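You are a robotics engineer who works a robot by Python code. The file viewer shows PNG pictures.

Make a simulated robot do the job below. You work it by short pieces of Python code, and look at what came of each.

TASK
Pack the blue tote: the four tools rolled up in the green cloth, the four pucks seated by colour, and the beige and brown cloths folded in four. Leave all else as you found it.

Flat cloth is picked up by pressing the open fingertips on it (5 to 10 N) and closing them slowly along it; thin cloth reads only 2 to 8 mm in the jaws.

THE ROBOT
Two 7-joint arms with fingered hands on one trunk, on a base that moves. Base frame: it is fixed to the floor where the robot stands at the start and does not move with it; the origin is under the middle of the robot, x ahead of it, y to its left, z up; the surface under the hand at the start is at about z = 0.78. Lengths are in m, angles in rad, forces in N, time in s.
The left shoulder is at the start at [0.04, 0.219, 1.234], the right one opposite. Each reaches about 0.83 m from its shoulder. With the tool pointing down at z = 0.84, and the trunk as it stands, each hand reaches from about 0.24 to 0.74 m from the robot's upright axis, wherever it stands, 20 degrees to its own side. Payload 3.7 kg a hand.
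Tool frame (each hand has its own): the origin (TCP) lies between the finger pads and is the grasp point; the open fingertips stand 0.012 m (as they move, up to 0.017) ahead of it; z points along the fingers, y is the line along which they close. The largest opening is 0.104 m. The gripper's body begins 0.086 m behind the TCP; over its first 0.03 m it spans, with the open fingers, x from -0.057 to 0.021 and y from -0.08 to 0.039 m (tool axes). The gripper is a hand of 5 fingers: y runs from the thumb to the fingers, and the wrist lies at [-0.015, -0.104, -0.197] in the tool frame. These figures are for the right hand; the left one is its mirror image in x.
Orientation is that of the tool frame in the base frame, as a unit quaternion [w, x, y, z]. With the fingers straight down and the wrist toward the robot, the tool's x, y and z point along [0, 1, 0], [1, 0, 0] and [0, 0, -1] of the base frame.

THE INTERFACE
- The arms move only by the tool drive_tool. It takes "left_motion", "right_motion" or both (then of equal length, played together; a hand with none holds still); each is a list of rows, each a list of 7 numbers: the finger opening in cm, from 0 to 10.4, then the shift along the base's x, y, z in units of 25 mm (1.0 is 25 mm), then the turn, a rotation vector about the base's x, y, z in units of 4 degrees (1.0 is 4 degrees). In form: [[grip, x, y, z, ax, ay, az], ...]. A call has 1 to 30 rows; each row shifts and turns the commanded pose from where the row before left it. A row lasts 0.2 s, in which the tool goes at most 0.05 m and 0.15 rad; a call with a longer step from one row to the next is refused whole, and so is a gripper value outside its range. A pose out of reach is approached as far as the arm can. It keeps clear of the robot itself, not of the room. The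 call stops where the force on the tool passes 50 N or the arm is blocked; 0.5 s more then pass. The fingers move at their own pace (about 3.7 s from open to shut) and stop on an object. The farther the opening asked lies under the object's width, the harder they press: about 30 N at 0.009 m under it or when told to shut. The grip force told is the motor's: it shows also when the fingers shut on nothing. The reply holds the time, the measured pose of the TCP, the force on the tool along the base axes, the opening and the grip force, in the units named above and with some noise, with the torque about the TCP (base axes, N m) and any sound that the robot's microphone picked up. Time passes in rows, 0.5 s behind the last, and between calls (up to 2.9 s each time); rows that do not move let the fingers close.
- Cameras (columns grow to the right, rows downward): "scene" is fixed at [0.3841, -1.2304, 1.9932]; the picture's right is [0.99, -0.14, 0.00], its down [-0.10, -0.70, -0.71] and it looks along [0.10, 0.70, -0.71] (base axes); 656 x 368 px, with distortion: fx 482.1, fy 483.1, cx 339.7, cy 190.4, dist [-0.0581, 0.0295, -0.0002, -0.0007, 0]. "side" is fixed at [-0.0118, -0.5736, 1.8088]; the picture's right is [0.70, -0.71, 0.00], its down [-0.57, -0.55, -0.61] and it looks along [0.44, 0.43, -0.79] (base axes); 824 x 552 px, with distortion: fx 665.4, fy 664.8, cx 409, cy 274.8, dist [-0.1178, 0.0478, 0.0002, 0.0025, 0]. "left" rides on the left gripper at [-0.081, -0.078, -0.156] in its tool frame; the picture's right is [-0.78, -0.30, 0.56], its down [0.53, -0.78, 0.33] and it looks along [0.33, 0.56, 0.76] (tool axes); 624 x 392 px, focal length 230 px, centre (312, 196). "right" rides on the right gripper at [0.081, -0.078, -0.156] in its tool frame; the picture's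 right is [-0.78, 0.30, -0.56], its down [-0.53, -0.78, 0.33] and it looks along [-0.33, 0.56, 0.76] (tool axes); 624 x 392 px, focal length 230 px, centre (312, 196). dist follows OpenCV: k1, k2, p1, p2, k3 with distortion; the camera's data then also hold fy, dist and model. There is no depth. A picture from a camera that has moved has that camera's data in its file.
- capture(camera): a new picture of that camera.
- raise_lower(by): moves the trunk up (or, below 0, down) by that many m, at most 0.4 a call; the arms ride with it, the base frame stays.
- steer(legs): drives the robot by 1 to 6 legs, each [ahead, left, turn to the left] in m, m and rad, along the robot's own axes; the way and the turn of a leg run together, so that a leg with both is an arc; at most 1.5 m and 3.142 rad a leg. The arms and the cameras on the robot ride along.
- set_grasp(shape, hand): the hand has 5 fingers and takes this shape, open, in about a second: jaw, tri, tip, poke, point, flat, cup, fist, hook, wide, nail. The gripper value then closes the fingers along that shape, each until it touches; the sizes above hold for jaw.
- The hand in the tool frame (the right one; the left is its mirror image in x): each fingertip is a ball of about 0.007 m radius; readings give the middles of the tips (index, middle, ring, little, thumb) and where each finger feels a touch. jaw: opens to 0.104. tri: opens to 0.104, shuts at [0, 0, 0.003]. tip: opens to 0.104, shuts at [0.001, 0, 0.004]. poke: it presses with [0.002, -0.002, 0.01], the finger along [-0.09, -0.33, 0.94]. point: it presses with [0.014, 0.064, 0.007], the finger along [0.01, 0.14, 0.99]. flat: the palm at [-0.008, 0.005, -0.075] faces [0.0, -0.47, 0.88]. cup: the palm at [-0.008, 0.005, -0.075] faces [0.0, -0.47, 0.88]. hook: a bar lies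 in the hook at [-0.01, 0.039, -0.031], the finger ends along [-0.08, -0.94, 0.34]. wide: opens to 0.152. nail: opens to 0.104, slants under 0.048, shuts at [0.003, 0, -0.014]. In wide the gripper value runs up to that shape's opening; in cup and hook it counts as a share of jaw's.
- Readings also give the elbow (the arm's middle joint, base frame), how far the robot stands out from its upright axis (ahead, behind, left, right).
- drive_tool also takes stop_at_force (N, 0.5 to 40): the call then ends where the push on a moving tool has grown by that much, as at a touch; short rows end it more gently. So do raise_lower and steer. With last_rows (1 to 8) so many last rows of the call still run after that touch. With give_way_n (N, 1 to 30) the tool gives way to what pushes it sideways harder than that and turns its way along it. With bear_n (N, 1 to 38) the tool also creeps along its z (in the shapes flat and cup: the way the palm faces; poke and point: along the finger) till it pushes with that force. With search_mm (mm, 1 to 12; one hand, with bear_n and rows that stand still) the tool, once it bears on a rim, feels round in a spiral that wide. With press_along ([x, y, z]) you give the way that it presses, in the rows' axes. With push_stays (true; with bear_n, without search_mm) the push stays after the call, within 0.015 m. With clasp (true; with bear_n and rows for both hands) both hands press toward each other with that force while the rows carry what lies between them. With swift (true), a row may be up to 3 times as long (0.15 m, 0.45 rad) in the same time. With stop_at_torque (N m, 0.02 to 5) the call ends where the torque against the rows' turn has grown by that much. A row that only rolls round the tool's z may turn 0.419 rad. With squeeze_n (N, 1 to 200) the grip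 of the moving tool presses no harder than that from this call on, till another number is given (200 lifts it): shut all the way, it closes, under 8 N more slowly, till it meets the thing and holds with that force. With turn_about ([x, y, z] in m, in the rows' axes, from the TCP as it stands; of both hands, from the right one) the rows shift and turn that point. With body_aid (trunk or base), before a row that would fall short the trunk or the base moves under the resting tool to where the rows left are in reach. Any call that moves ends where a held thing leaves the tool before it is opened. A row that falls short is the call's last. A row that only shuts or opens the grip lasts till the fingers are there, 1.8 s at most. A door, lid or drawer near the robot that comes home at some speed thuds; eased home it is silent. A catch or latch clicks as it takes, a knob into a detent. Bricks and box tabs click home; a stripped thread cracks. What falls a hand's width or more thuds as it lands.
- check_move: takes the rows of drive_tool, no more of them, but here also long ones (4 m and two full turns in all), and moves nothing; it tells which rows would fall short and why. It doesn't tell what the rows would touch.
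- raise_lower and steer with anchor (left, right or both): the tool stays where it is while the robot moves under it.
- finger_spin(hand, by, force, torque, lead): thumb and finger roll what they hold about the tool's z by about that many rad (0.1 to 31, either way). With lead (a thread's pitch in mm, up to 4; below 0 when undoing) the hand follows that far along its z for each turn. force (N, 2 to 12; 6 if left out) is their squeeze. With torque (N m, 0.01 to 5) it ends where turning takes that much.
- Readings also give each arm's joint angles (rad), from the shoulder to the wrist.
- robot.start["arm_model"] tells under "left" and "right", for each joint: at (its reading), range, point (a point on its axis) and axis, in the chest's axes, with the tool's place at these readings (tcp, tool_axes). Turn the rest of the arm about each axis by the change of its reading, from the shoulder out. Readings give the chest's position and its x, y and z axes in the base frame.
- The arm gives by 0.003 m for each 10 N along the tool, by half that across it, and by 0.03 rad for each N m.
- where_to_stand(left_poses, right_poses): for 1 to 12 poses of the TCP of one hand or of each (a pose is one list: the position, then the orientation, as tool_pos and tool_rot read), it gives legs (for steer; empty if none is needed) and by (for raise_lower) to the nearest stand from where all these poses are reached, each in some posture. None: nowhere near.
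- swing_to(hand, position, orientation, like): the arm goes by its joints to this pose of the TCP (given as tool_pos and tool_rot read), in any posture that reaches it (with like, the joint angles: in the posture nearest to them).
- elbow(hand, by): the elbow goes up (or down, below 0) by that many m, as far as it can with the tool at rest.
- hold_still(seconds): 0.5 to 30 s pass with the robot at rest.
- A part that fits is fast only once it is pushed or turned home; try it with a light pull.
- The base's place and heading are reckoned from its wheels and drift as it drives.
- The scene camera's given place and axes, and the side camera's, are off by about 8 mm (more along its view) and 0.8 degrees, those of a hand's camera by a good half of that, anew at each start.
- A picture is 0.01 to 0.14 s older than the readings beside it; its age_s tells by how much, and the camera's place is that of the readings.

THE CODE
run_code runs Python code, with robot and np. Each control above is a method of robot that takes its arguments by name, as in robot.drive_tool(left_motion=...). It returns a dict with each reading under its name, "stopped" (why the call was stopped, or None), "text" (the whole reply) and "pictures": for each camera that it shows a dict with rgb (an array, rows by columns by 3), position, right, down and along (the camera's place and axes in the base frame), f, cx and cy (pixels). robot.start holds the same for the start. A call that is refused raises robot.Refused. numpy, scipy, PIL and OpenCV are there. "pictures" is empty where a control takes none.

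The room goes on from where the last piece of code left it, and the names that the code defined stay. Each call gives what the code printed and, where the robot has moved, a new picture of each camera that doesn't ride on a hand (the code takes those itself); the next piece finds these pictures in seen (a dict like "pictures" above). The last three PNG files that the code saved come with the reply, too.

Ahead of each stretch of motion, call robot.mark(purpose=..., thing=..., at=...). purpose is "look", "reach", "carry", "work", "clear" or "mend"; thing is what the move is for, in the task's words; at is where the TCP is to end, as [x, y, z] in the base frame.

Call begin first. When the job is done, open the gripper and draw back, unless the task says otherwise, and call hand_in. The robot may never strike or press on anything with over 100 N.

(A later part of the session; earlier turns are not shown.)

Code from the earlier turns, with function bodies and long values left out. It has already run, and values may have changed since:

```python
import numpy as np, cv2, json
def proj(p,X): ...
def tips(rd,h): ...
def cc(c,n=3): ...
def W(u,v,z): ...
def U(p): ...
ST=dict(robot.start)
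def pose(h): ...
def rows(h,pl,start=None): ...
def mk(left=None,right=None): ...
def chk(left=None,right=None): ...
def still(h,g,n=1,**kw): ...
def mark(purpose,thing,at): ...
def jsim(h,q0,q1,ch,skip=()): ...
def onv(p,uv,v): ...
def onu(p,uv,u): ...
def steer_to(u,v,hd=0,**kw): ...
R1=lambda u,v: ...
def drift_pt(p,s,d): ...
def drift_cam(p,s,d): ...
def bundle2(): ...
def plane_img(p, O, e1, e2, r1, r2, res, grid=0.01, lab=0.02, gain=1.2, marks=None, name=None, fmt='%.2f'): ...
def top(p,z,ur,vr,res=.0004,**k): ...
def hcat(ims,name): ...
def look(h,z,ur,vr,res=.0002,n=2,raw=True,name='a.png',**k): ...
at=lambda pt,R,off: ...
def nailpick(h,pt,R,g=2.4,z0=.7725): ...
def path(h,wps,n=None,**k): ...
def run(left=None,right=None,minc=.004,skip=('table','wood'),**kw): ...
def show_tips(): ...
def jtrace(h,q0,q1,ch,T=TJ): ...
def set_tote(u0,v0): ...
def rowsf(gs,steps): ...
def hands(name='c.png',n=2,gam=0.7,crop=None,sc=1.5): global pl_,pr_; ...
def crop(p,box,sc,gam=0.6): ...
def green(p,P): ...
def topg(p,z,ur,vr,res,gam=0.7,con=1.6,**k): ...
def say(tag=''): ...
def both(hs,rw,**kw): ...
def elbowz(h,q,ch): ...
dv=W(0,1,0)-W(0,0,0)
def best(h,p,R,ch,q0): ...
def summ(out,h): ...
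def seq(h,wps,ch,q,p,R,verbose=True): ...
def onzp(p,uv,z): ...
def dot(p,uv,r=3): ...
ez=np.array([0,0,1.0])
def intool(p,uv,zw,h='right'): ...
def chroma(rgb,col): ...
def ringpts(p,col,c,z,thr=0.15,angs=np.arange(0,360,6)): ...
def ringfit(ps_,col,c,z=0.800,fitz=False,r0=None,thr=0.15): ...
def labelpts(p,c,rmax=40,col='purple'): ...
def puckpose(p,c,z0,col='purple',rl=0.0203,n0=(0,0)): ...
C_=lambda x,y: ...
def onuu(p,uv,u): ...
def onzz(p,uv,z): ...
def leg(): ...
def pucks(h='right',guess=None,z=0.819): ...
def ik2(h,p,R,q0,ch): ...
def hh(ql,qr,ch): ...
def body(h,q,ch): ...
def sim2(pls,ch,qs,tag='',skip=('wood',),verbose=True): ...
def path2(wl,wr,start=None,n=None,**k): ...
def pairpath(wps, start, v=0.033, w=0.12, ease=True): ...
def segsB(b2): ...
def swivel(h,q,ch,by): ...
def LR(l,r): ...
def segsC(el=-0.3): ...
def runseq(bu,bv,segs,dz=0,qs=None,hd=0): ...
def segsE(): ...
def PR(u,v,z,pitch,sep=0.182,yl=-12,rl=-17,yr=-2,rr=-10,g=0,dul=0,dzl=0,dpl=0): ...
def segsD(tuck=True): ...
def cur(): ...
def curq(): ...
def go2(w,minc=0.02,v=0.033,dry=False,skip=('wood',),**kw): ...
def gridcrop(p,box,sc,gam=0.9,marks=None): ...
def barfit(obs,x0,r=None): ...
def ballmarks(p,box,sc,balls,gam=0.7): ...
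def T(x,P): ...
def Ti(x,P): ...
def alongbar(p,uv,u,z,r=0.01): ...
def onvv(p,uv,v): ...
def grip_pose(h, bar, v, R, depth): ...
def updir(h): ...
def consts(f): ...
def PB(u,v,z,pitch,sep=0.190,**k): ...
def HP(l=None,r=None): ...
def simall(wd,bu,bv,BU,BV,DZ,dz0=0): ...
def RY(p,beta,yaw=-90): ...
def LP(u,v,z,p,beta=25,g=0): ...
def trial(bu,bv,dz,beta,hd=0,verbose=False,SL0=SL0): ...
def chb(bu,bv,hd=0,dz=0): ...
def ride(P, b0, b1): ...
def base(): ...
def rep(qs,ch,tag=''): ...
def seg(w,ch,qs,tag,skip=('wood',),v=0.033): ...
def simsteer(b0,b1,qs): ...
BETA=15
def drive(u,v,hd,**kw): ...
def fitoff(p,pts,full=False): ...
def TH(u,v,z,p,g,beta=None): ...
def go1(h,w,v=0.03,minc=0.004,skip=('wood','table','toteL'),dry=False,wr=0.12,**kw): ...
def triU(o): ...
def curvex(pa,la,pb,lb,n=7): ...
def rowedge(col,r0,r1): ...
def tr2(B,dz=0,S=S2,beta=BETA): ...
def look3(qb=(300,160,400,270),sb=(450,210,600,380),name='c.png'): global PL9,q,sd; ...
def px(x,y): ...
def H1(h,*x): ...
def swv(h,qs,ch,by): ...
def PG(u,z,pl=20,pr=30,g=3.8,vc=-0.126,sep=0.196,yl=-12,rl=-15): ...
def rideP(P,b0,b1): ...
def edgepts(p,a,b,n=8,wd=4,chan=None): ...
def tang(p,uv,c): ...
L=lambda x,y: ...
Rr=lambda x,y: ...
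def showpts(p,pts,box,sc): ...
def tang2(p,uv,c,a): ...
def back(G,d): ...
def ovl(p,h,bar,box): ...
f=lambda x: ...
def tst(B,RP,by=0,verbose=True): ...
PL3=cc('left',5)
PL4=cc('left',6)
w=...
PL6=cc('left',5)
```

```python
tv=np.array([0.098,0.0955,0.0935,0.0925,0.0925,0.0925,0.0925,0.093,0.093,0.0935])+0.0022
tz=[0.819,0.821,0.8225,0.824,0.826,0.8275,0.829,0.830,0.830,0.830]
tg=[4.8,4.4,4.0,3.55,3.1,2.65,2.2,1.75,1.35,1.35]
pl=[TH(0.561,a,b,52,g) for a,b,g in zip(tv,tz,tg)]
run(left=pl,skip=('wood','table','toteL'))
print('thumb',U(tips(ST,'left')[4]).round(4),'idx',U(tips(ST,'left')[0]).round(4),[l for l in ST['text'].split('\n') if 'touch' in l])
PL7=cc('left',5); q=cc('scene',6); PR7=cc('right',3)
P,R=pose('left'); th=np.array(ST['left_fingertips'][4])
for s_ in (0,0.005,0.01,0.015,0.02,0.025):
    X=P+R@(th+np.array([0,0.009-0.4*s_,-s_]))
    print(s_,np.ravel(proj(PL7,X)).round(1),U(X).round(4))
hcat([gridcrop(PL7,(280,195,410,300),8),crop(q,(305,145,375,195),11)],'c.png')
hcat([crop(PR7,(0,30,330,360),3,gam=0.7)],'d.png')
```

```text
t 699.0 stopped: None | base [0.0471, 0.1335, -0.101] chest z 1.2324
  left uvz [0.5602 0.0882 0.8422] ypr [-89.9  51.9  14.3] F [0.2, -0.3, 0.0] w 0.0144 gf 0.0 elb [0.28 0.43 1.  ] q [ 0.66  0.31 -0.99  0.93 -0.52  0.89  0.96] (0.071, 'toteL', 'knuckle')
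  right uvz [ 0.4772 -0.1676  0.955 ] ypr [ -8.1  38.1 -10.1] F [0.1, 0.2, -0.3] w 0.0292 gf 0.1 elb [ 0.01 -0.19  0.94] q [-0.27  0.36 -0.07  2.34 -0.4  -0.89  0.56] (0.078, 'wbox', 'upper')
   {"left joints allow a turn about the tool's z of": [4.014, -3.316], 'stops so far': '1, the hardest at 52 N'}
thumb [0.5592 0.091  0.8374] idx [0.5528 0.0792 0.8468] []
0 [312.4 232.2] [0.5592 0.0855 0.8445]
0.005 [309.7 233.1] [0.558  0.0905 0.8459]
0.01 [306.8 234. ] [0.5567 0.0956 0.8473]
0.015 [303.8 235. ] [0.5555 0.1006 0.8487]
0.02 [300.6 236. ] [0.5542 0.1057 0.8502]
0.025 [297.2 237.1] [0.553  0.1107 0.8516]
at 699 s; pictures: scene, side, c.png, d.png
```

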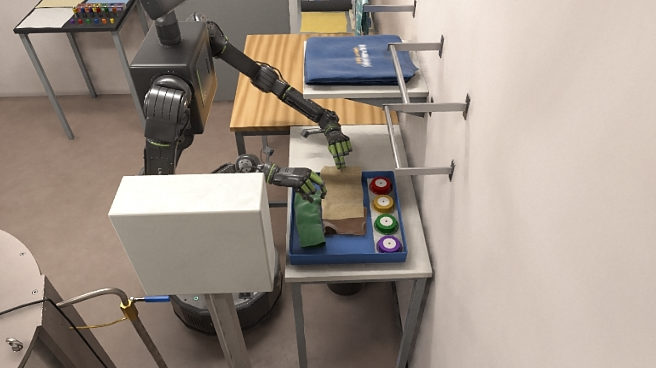

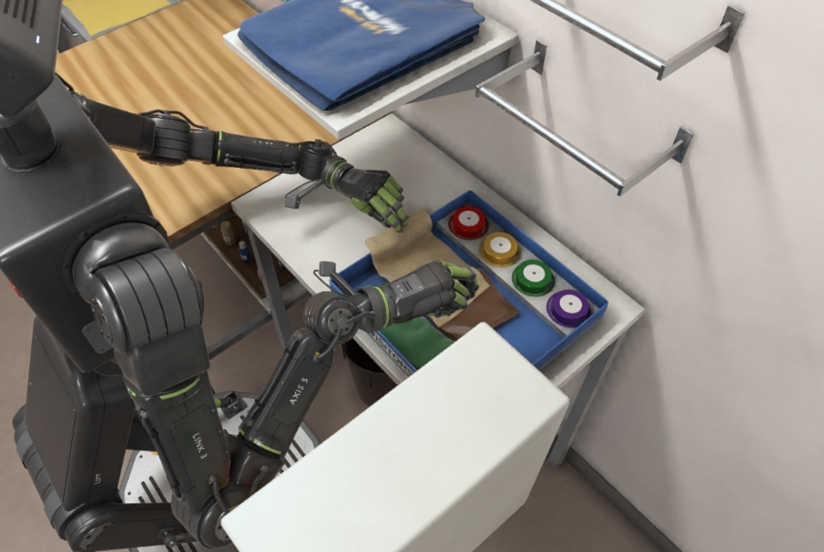

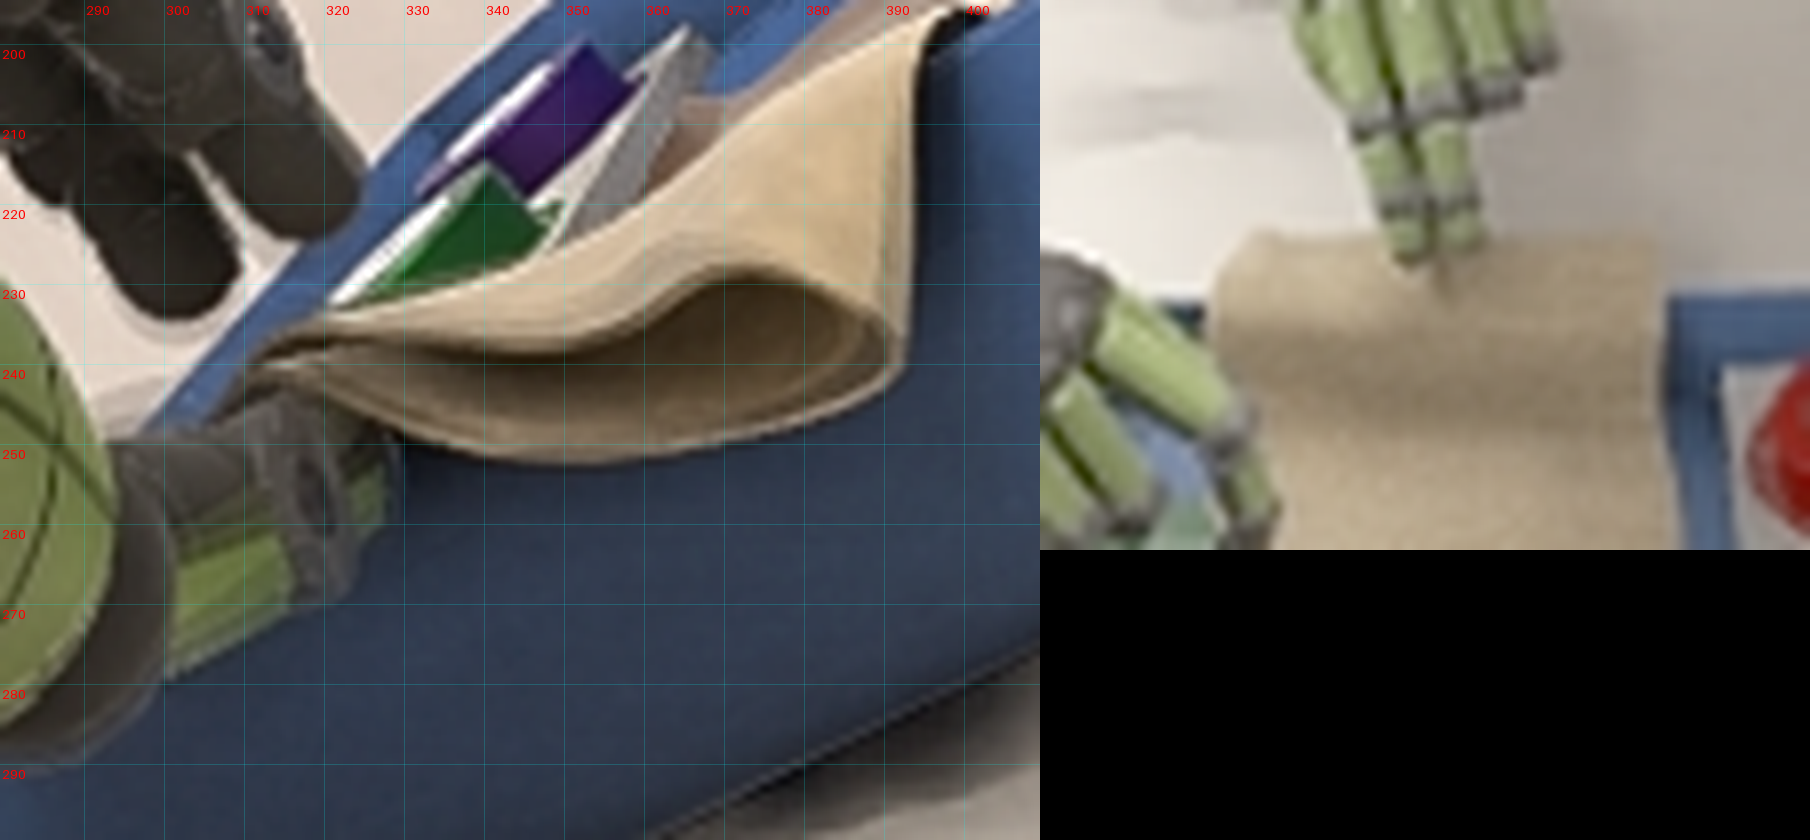

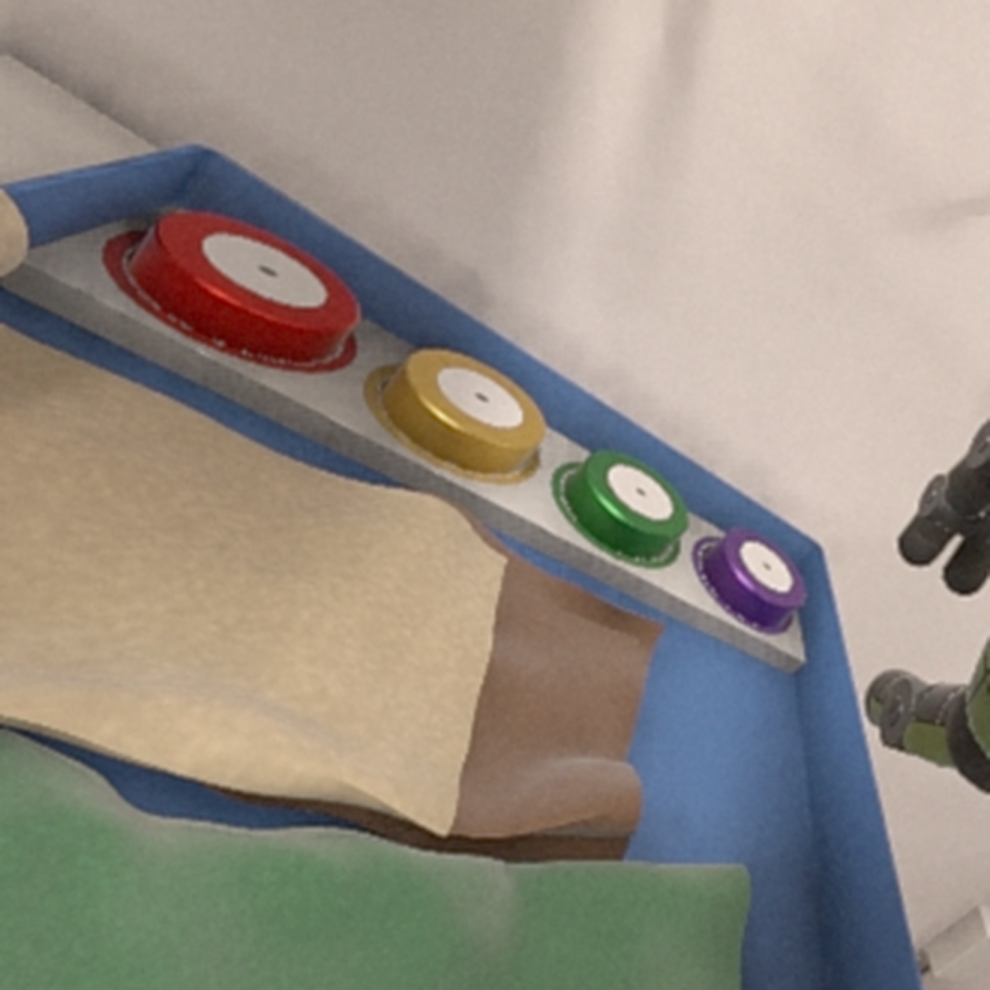

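```python
mark('work','beige cloth',W(0.561,0.106,0.85))
Z=np.zeros(3)
st=[0.0015*dv-0.002*ez,0.001*dv-0.0015*ez,Z,Z,Z,Z]+[0.003*dv+0.002*ez]*5
both(['left'],rowsf([0]*len(st),st),squeeze_n=13)
say()
PL8=cc('left',5);q=cc('scene',8); PR8=cc('right',4)
hcat([gridcrop(PL8,(280,195,410,300),8),gridcrop(q,(305,145,380,240),9)],'c.png')
hcat([gridcrop(PR8,(0,110,260,360),4,gam=0.7)],'d.png')
```

```text
t 702.1 stopped: None | base [0.0471, 0.1335, -0.101] chest z 1.2324
  left uvz [0.5597 0.1058 0.8489] ypr [-89.9  51.9  14.3] F [-0.1, -0.6, -0.4] w 0.0 gf 13.4 elb [0.28 0.45 1.  ] q [ 0.65  0.36 -0.99  0.97 -0.51  0.9   0.98] (0.088, 'toteL', 'knuckle')
  right uvz [ 0.4772 -0.1674  0.955 ] ypr [ -8.1  38.1 -10.1] F [-0.2, 0.1, -0.2] w 0.0292 gf 0.0 elb [ 0.01 -0.19  0.94] q [-0.27  0.36 -0.07  2.34 -0.4  -0.89  0.56] (0.078, 'wbox', 'upper')
   {"left joints allow a turn about the tool's z of": [4.014, -4.538], 'stops so far': '1, the hardest at 52 N'}
 left w 0.0 gf 13.4 [[-0.0104, 0.0011, 0.0044], [0.0107, 0.0022, 0.0036], [0.0026, -0.0096, 0.0042]]
 right w 0.0292 gf 0.0 [[0.0084, 0.0219, 0.0041], [-0.0099, 0.022, 0.004], [0.0, -0.0236, 0.0029]]
at 702 s; pictures: scene, side, c.png, d.png
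```

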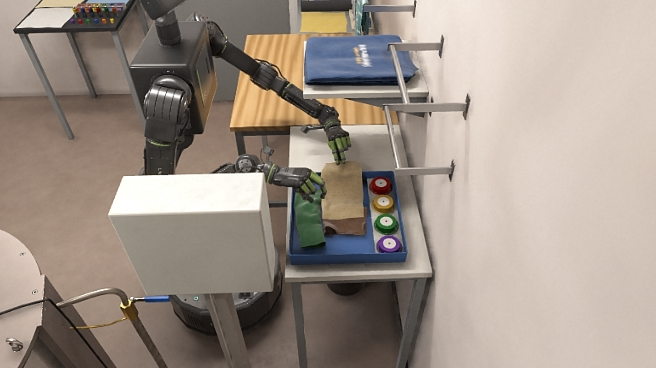

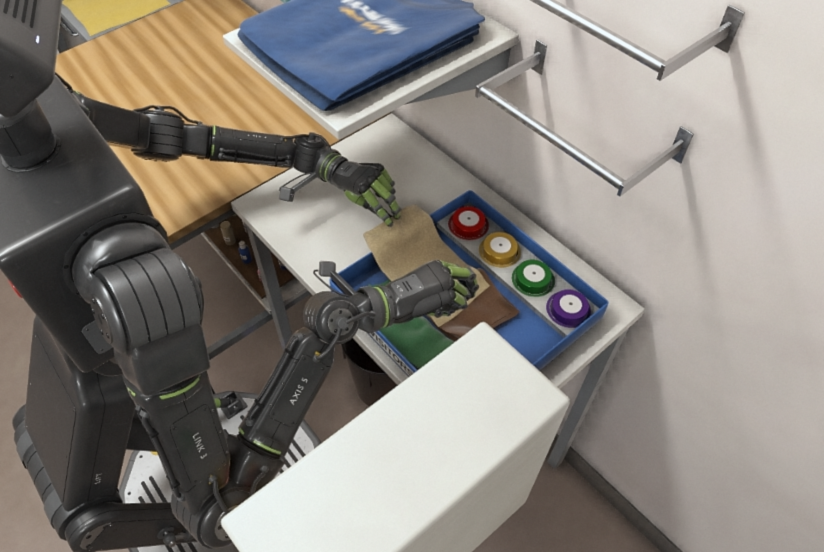

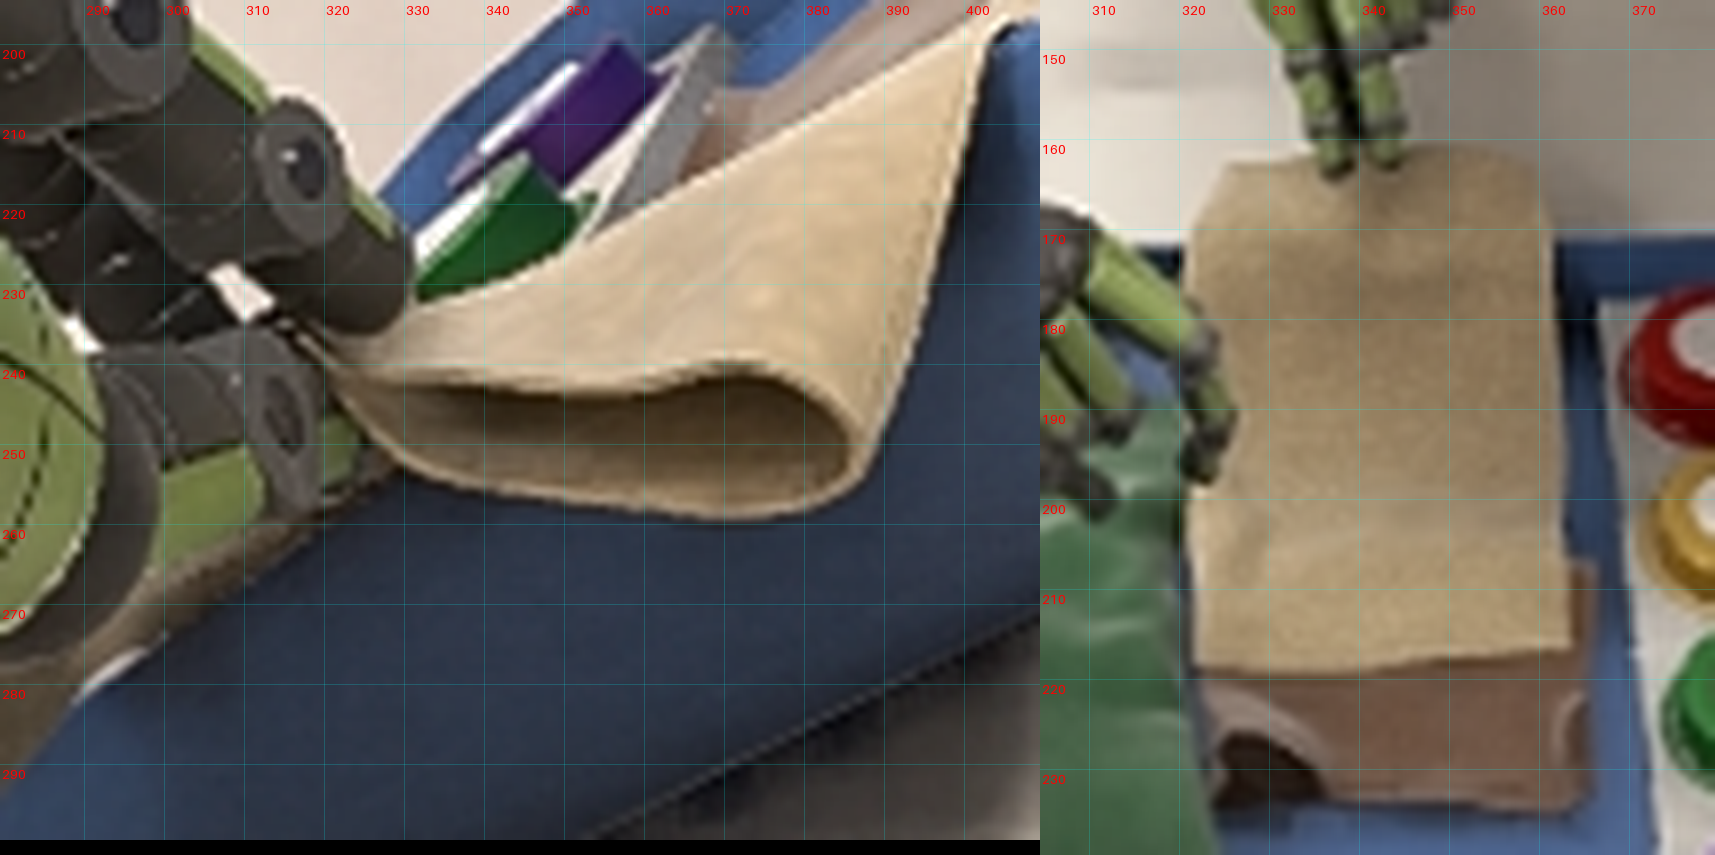

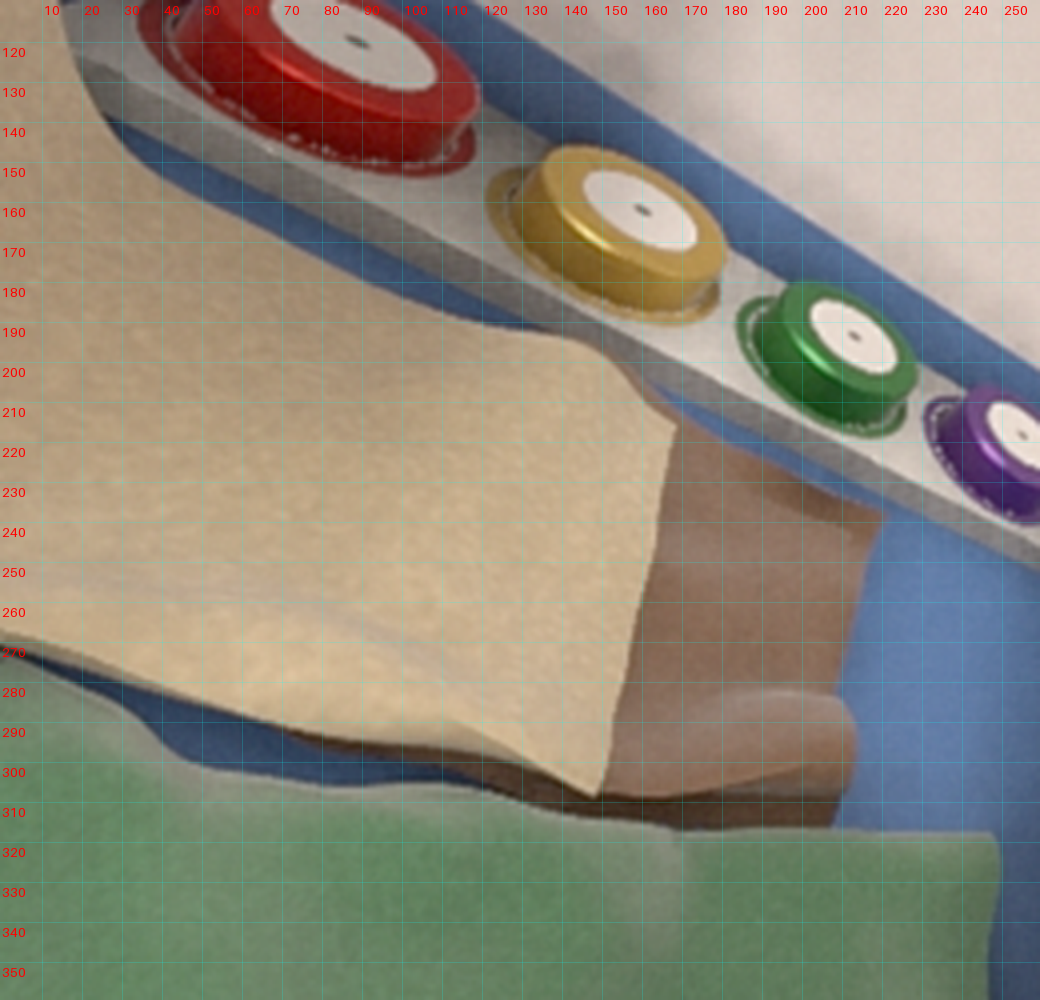

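```python
w=[LP(0.562,0.130,0.857,51,BETA),LP(0.564,0.155,0.862,50,BETA)]
mark('work','beige cloth',w[-1][0])
go1('left',w,v=0.005,skip=('wood',),minc=0.015)
say()
PL8=cc('left',4);q=cc('scene',10); PR8=cc('right',4)
hcat([gridcrop(PL8,(280,160,450,300),6),gridcrop(q,(305,135,380,240),9)],'c.png')
hcat([gridcrop(PR8,(0,110,260,360),4,gam=0.7),top(q,0.795,(0.46,0.68),(-0.20,0.10),0.00035)],'d.png')
```

```text
sim 13 hh (0.24, 'knuckle', 'cam', 0)
     l (0.05, 'table', 'wrist', 0) err 0.000 body 0.134 lim 0.76 elb [0.28 0.48 1.01] [ 0.67  0.47 -0.98  1.04 -0.51  0.92  1.02]
     r (0.078, 'wbox', 'upper', 0) err 0.000 body 0.086 lim 0.19 elb [ 0.01 -0.19  0.94] [-0.26  0.37 -0.07  2.32 -0.4  -0.88  0.57]
t 705.0 stopped: None | base [0.0471, 0.1335, -0.101] chest z 1.2324
  left uvz [0.5642 0.1554 0.8618] ypr [-89.8  49.8  15.1] F [-0.3, -0.3, 0.1] w 0.0 gf 13.0 elb [0.27 0.48 1.01] q [ 0.66  0.49 -0.98  1.06 -0.51  0.91  1.03] (0.133, 'toteL', 'knuckle')
  right uvz [ 0.4773 -0.1672  0.9551] ypr [ -8.1  38.1 -10.1] F [0.4, 0.0, -0.2] w 0.0292 gf 0.1 elb [ 0.01 -0.19  0.94] q [-0.27  0.36 -0.07  2.34 -0.4  -0.89  0.56] (0.078, 'wbox', 'upper')
   {"left joints allow a turn about the tool's z of": [4.014, -4.363], 'stops so far': '1, the hardest at 52 N'}
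 left w 0.0 gf 13.0 [[-0.0104, 0.0011, 0.0044], [0.0107, 0.0022, 0.0036], [0.0026, -0.0096, 0.0042]]
 right w 0.0292 gf 0.1 [[0.0084, 0.0219, 0.0041], [-0.0099, 0.022, 0.004], [0.0, -0.0236, 0.0029]]
at 705 s; pictures: scene, side, c.png, d.png
```

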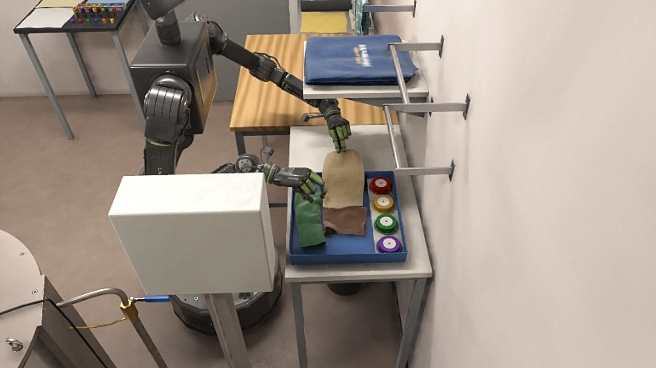

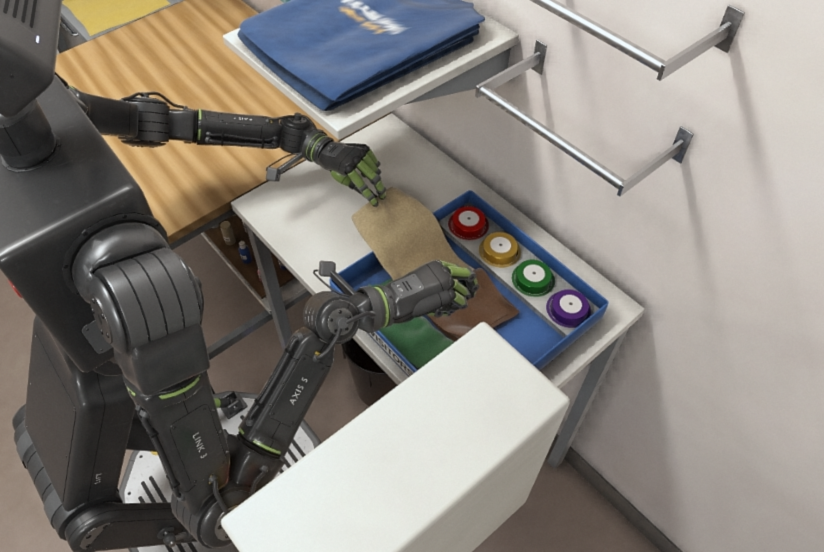

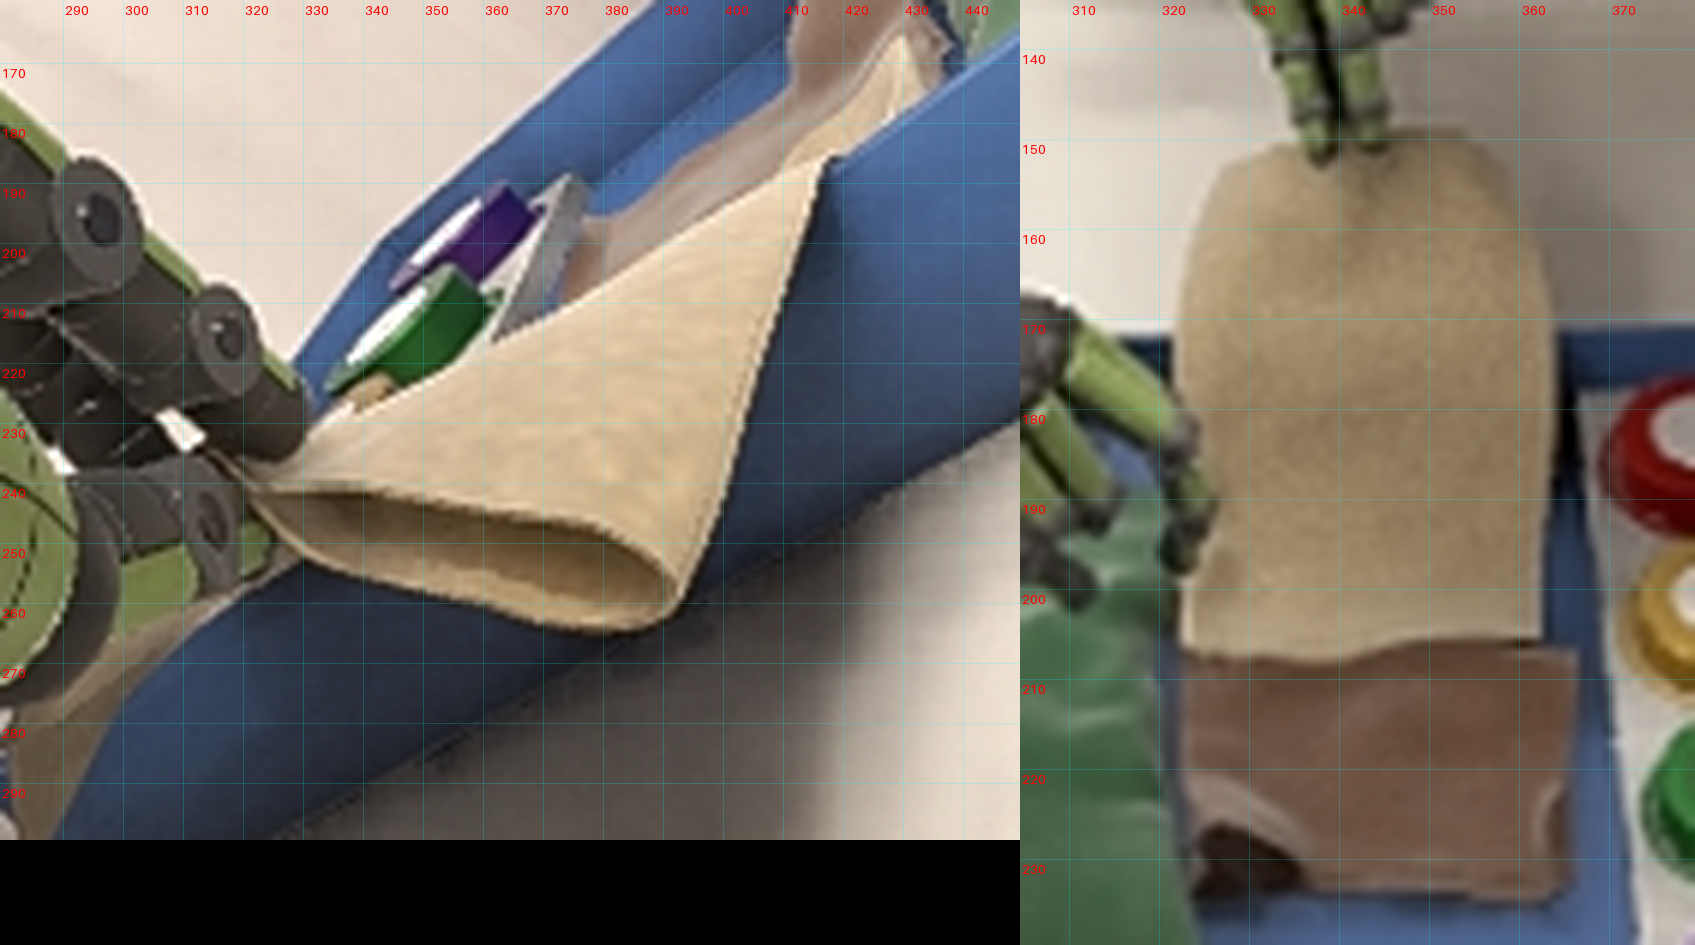

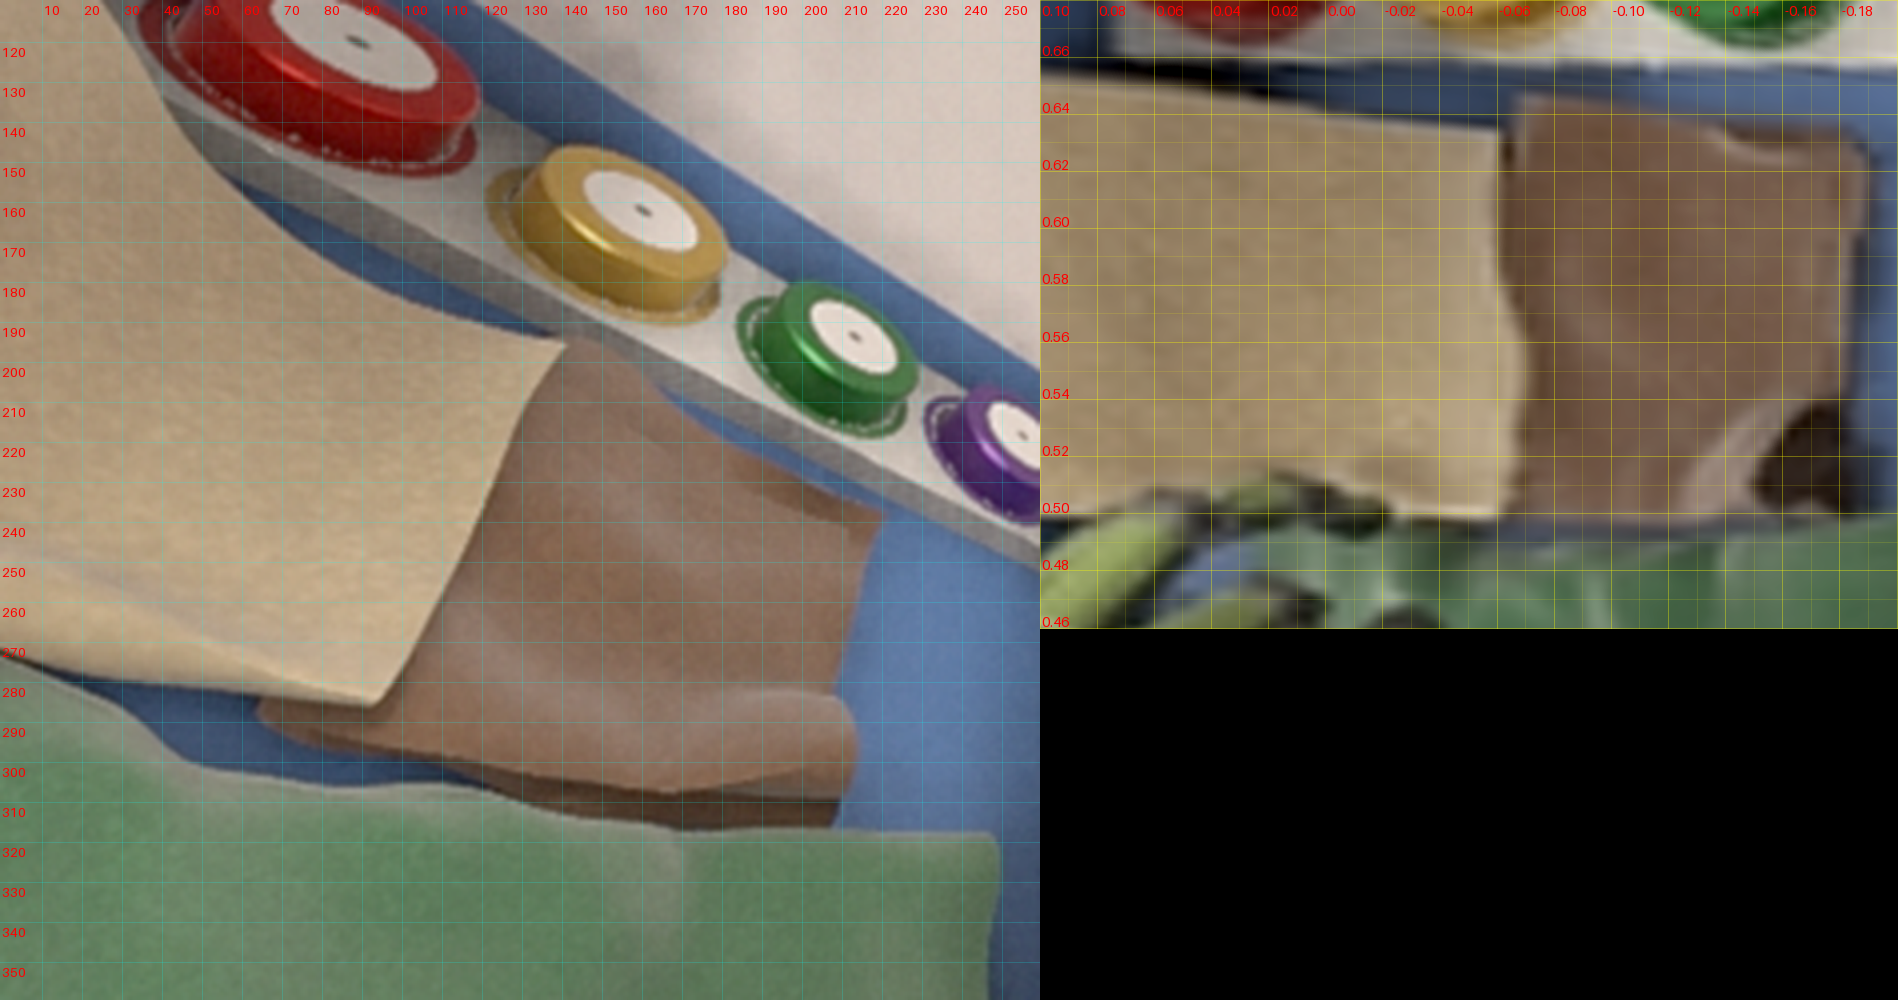

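```python
w=[LP(0.565,0.167,0.871,50,BETA)]
go1('left',w,v=0.004,skip=('wood',),minc=0.015)
q=cc('scene',10); PR8=cc('right',4); PL8=cc('left',3)
hcat([gridcrop(PL8,(280,160,450,300),6),gridcrop(q,(305,135,380,240),9)],'c.png')
hcat([gridcrop(PR8,(0,110,260,360),4,gam=0.7),top(q,0.795,(0.46,0.68),(-0.20,0.10),0.00035)],'d.png')
```

```text
sim 5 hh (0.27, 'knuckle', 'cam', 0)
     l (0.071, 'table', 'wrist', 0) err 0.000 body 0.164 lim 0.88 elb [0.27 0.49 1.02] [ 0.67  0.51 -0.98  1.07 -0.51  0.93  1.04]
     r (0.078, 'wbox', 'upper', 0) err 0.000 body 0.086 lim 0.19 elb [ 0.01 -0.19  0.94] [-0.26  0.37 -0.07  2.32 -0.4  -0.88  0.57]
t 706.3 stopped: None | base [0.0471, 0.1335, -0.101] chest z 1.2324
  left uvz [0.5654 0.1669 0.871 ] ypr [-89.8  49.9  14.9] F [-0.2, -0.5, -0.5] w 0.0 gf 13.4 elb [0.27 0.49 1.02] q [ 0.67  0.52 -0.98  1.09 -0.51  0.92  1.05] (0.14, 'shelf', 'elbow')
  right uvz [ 0.4773 -0.1672  0.9551] ypr [ -8.1  38.1 -10.1] F [0.1, 0.0, -0.3] w 0.0292 gf 0.0 elb [ 0.01 -0.19  0.94] q [-0.27  0.36 -0.07  2.34 -0.4  -0.89  0.56] (0.078, 'wbox', 'upper')
   {"left joints allow a turn about the tool's z of": [4.014, -4.363], 'stops so far': '1, the hardest at 52 N'}
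at 707 s; pictures: scene, side, c.png, d.png
```

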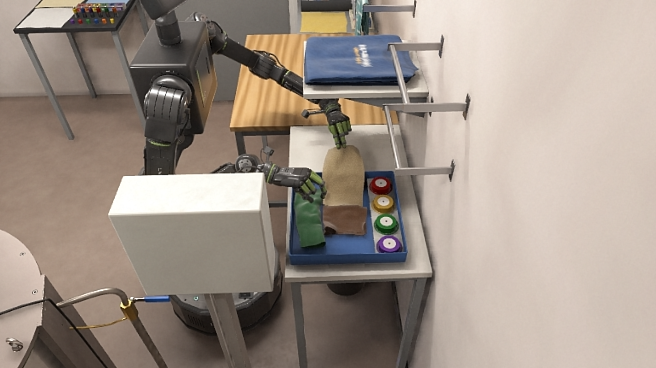

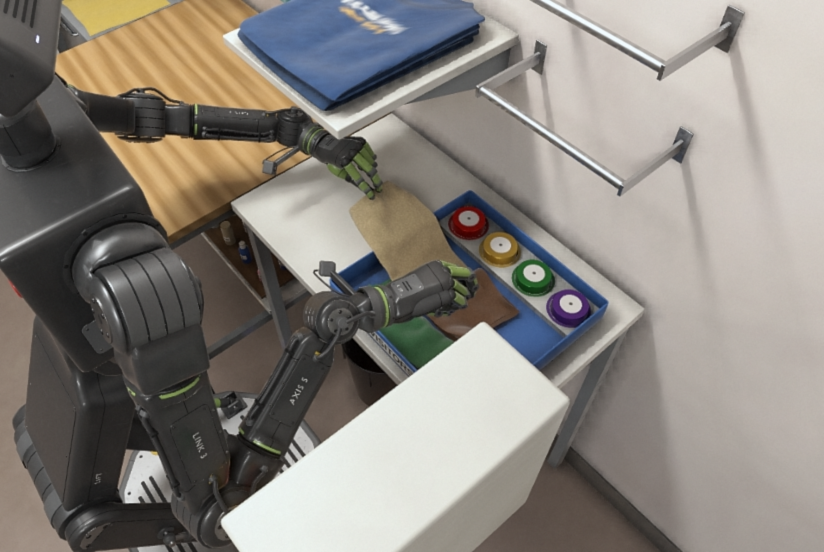

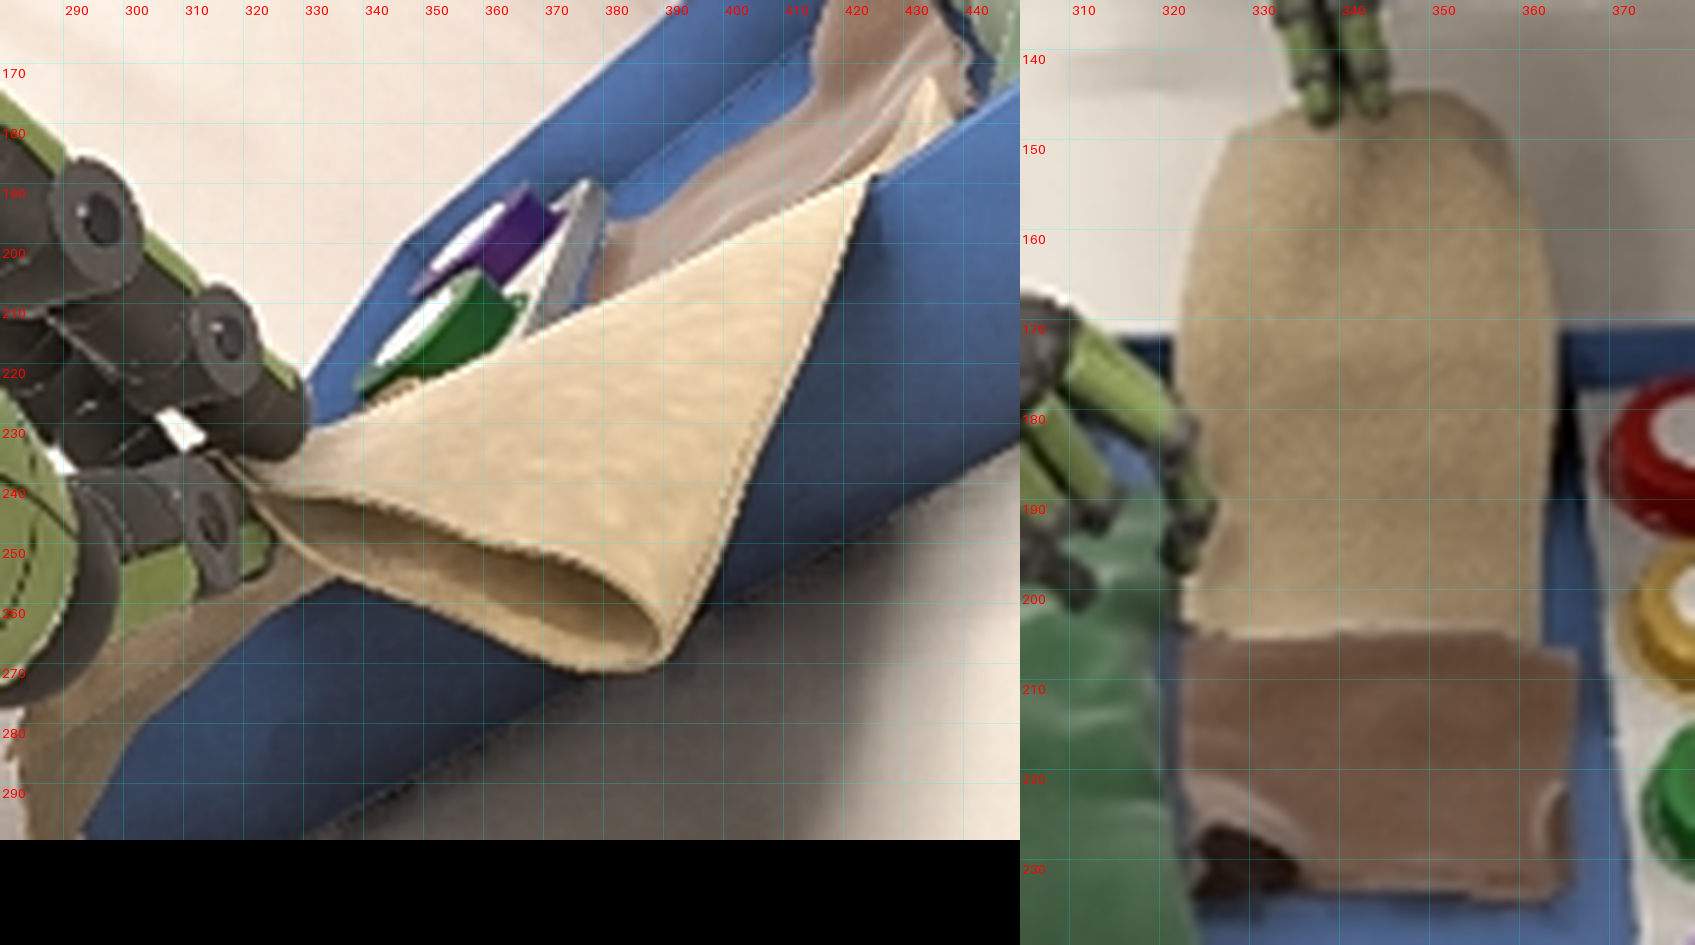

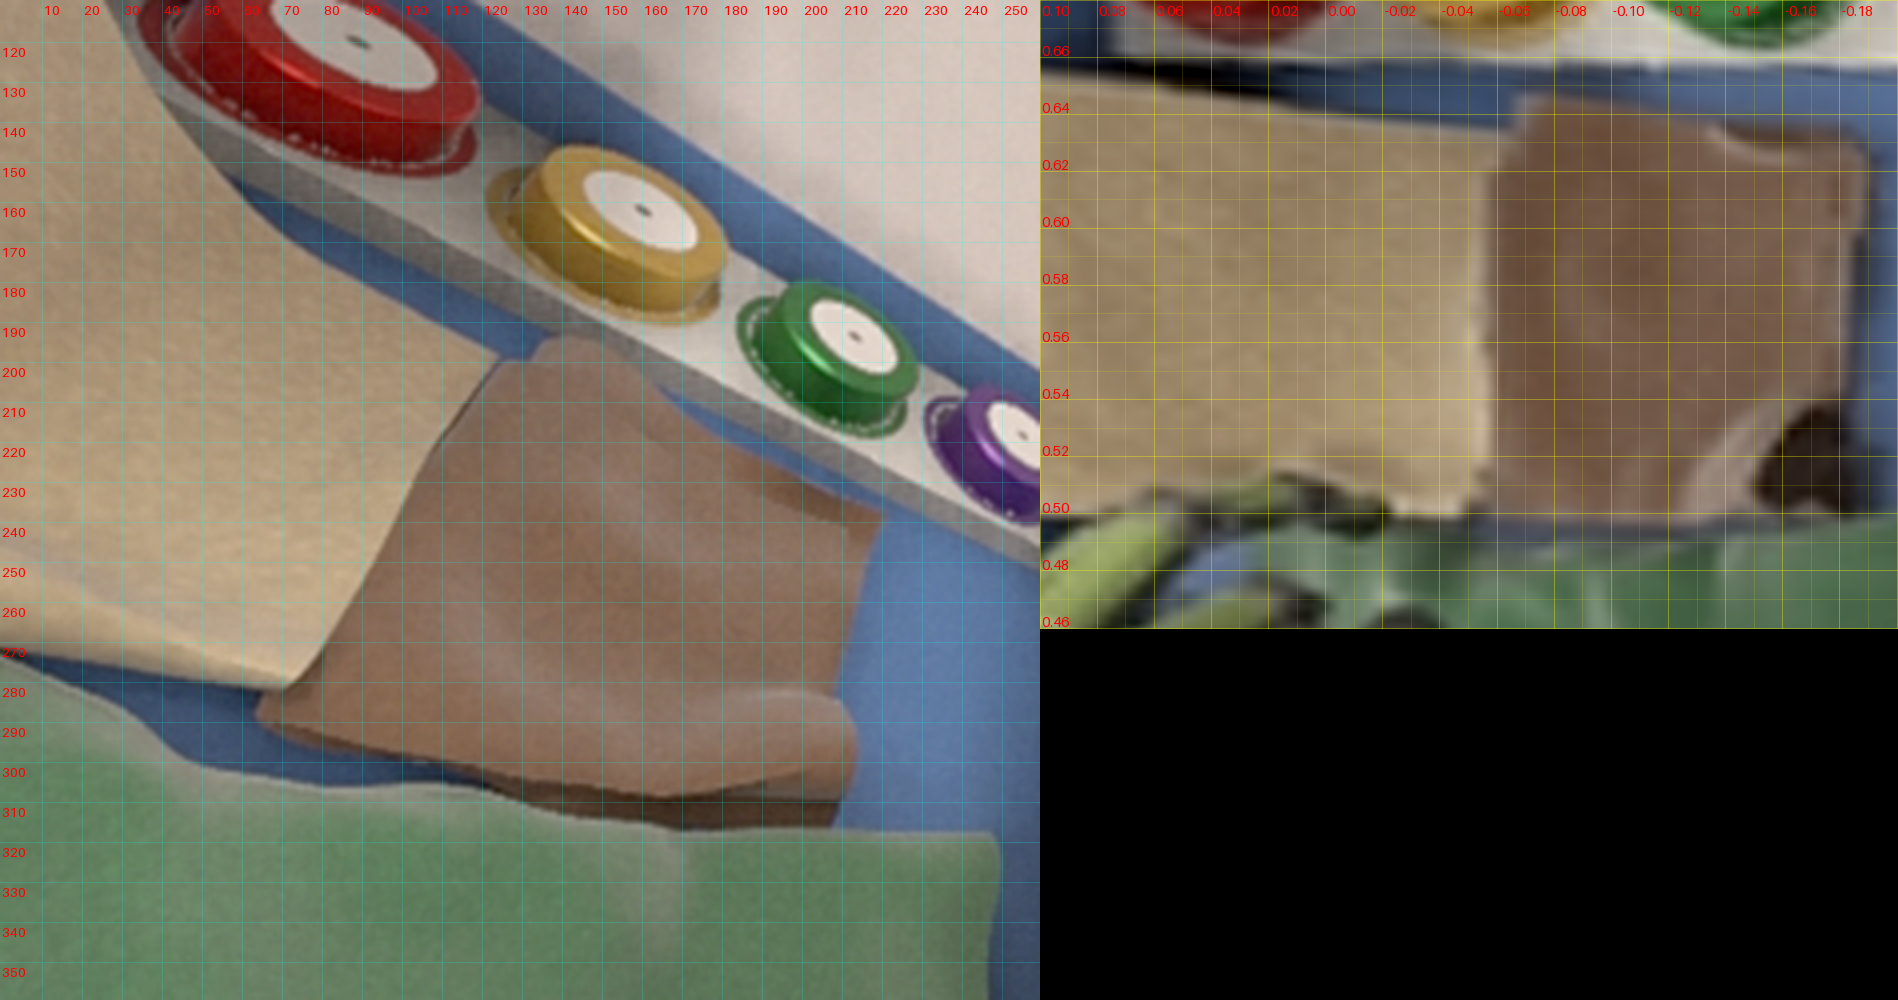

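```python
ARC=[LP(0.566,0.135,0.892,45,BETA),LP(0.566,0.090,0.903,39,BETA),LP(0.566,0.048,0.895,34,BETA),LP(0.566,0.017,0.875,30,BETA),LP(0.566,-0.002,0.853,27,BETA)]
END=[LP(0.565,-0.018,0.829,24,BETA),LP(0.564,-0.028,0.809,22,BETA),LP(0.564,-0.06,0.835,26,BETA)]
pls=go1('left',ARC,v=0.0095,skip=('wood',),dry=True); print(len(pls['left']))
pls=go1('left',ARC+END,v=0.0125,skip=('wood',),dry=True)
print([x for x in robot.check_move(**mk(pls['left'],None))['text'].split('\n') if 'fingertips' not in x])
print('near corner',onzp(PL8,(435,172.5),0.797).round(4),onzp(PL8,(435,172.5),0.803).round(4))
print('R near corner',onzp(PR8,(73,281),0.803).round(4),'far',onzp(PR8,(124,198.5),0.793).round(4),'mid',onzp(PR8,(96,244),0.80).round(4))
print('R brown fold',onzp(PR8,(63,287),0.792).round(4))
```

```text
sim 26 hh (0.156, 'cam', 'cam', 24)
     l (0.041, 'shelf', 'elbow', 20) err 0.000 body 0.154 lim 0.62 elb [0.36 0.4  1.07] [ 1.03  0.21 -1.53  1.1  -0.86  0.37  1.6 ]
     r (0.078, 'wbox', 'upper', 0) err 0.000 body 0.086 lim 0.19 elb [ 0.01 -0.19  0.94] [-0.26  0.37 -0.07  2.32 -0.4  -0.88  0.57]
26
sim 29 hh (0.121, 'cam', 'cam', 28)
     l (0.031, 'toteL', 'hand', 22) err 0.000 body 0.123 lim 0.41 elb [0.35 0.33 1.07] [ 1.01  0.01 -1.53  0.88 -0.87  0.37  1.57]
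     r (0.078, 'wbox', 'upper', 0) err 0.000 body 0.086 lim 0.19 elb [ 0.01 -0.19  0.94] [-0.26  0.37 -0.07  2.32 -0.4  -0.88  0.57]
['every row is in reach']
near corner [ 0.4929 -0.0339  0.797 ] [ 0.4902 -0.0126  0.803 ]
R near corner [ 0.5002 -0.058   0.803 ] far [ 0.6277 -0.0558  0.793 ] mid [ 0.5435 -0.0573  0.8   ]
R brown fold [ 0.5013 -0.0555  0.792 ]
at 707 s; pictures: scene, side
```

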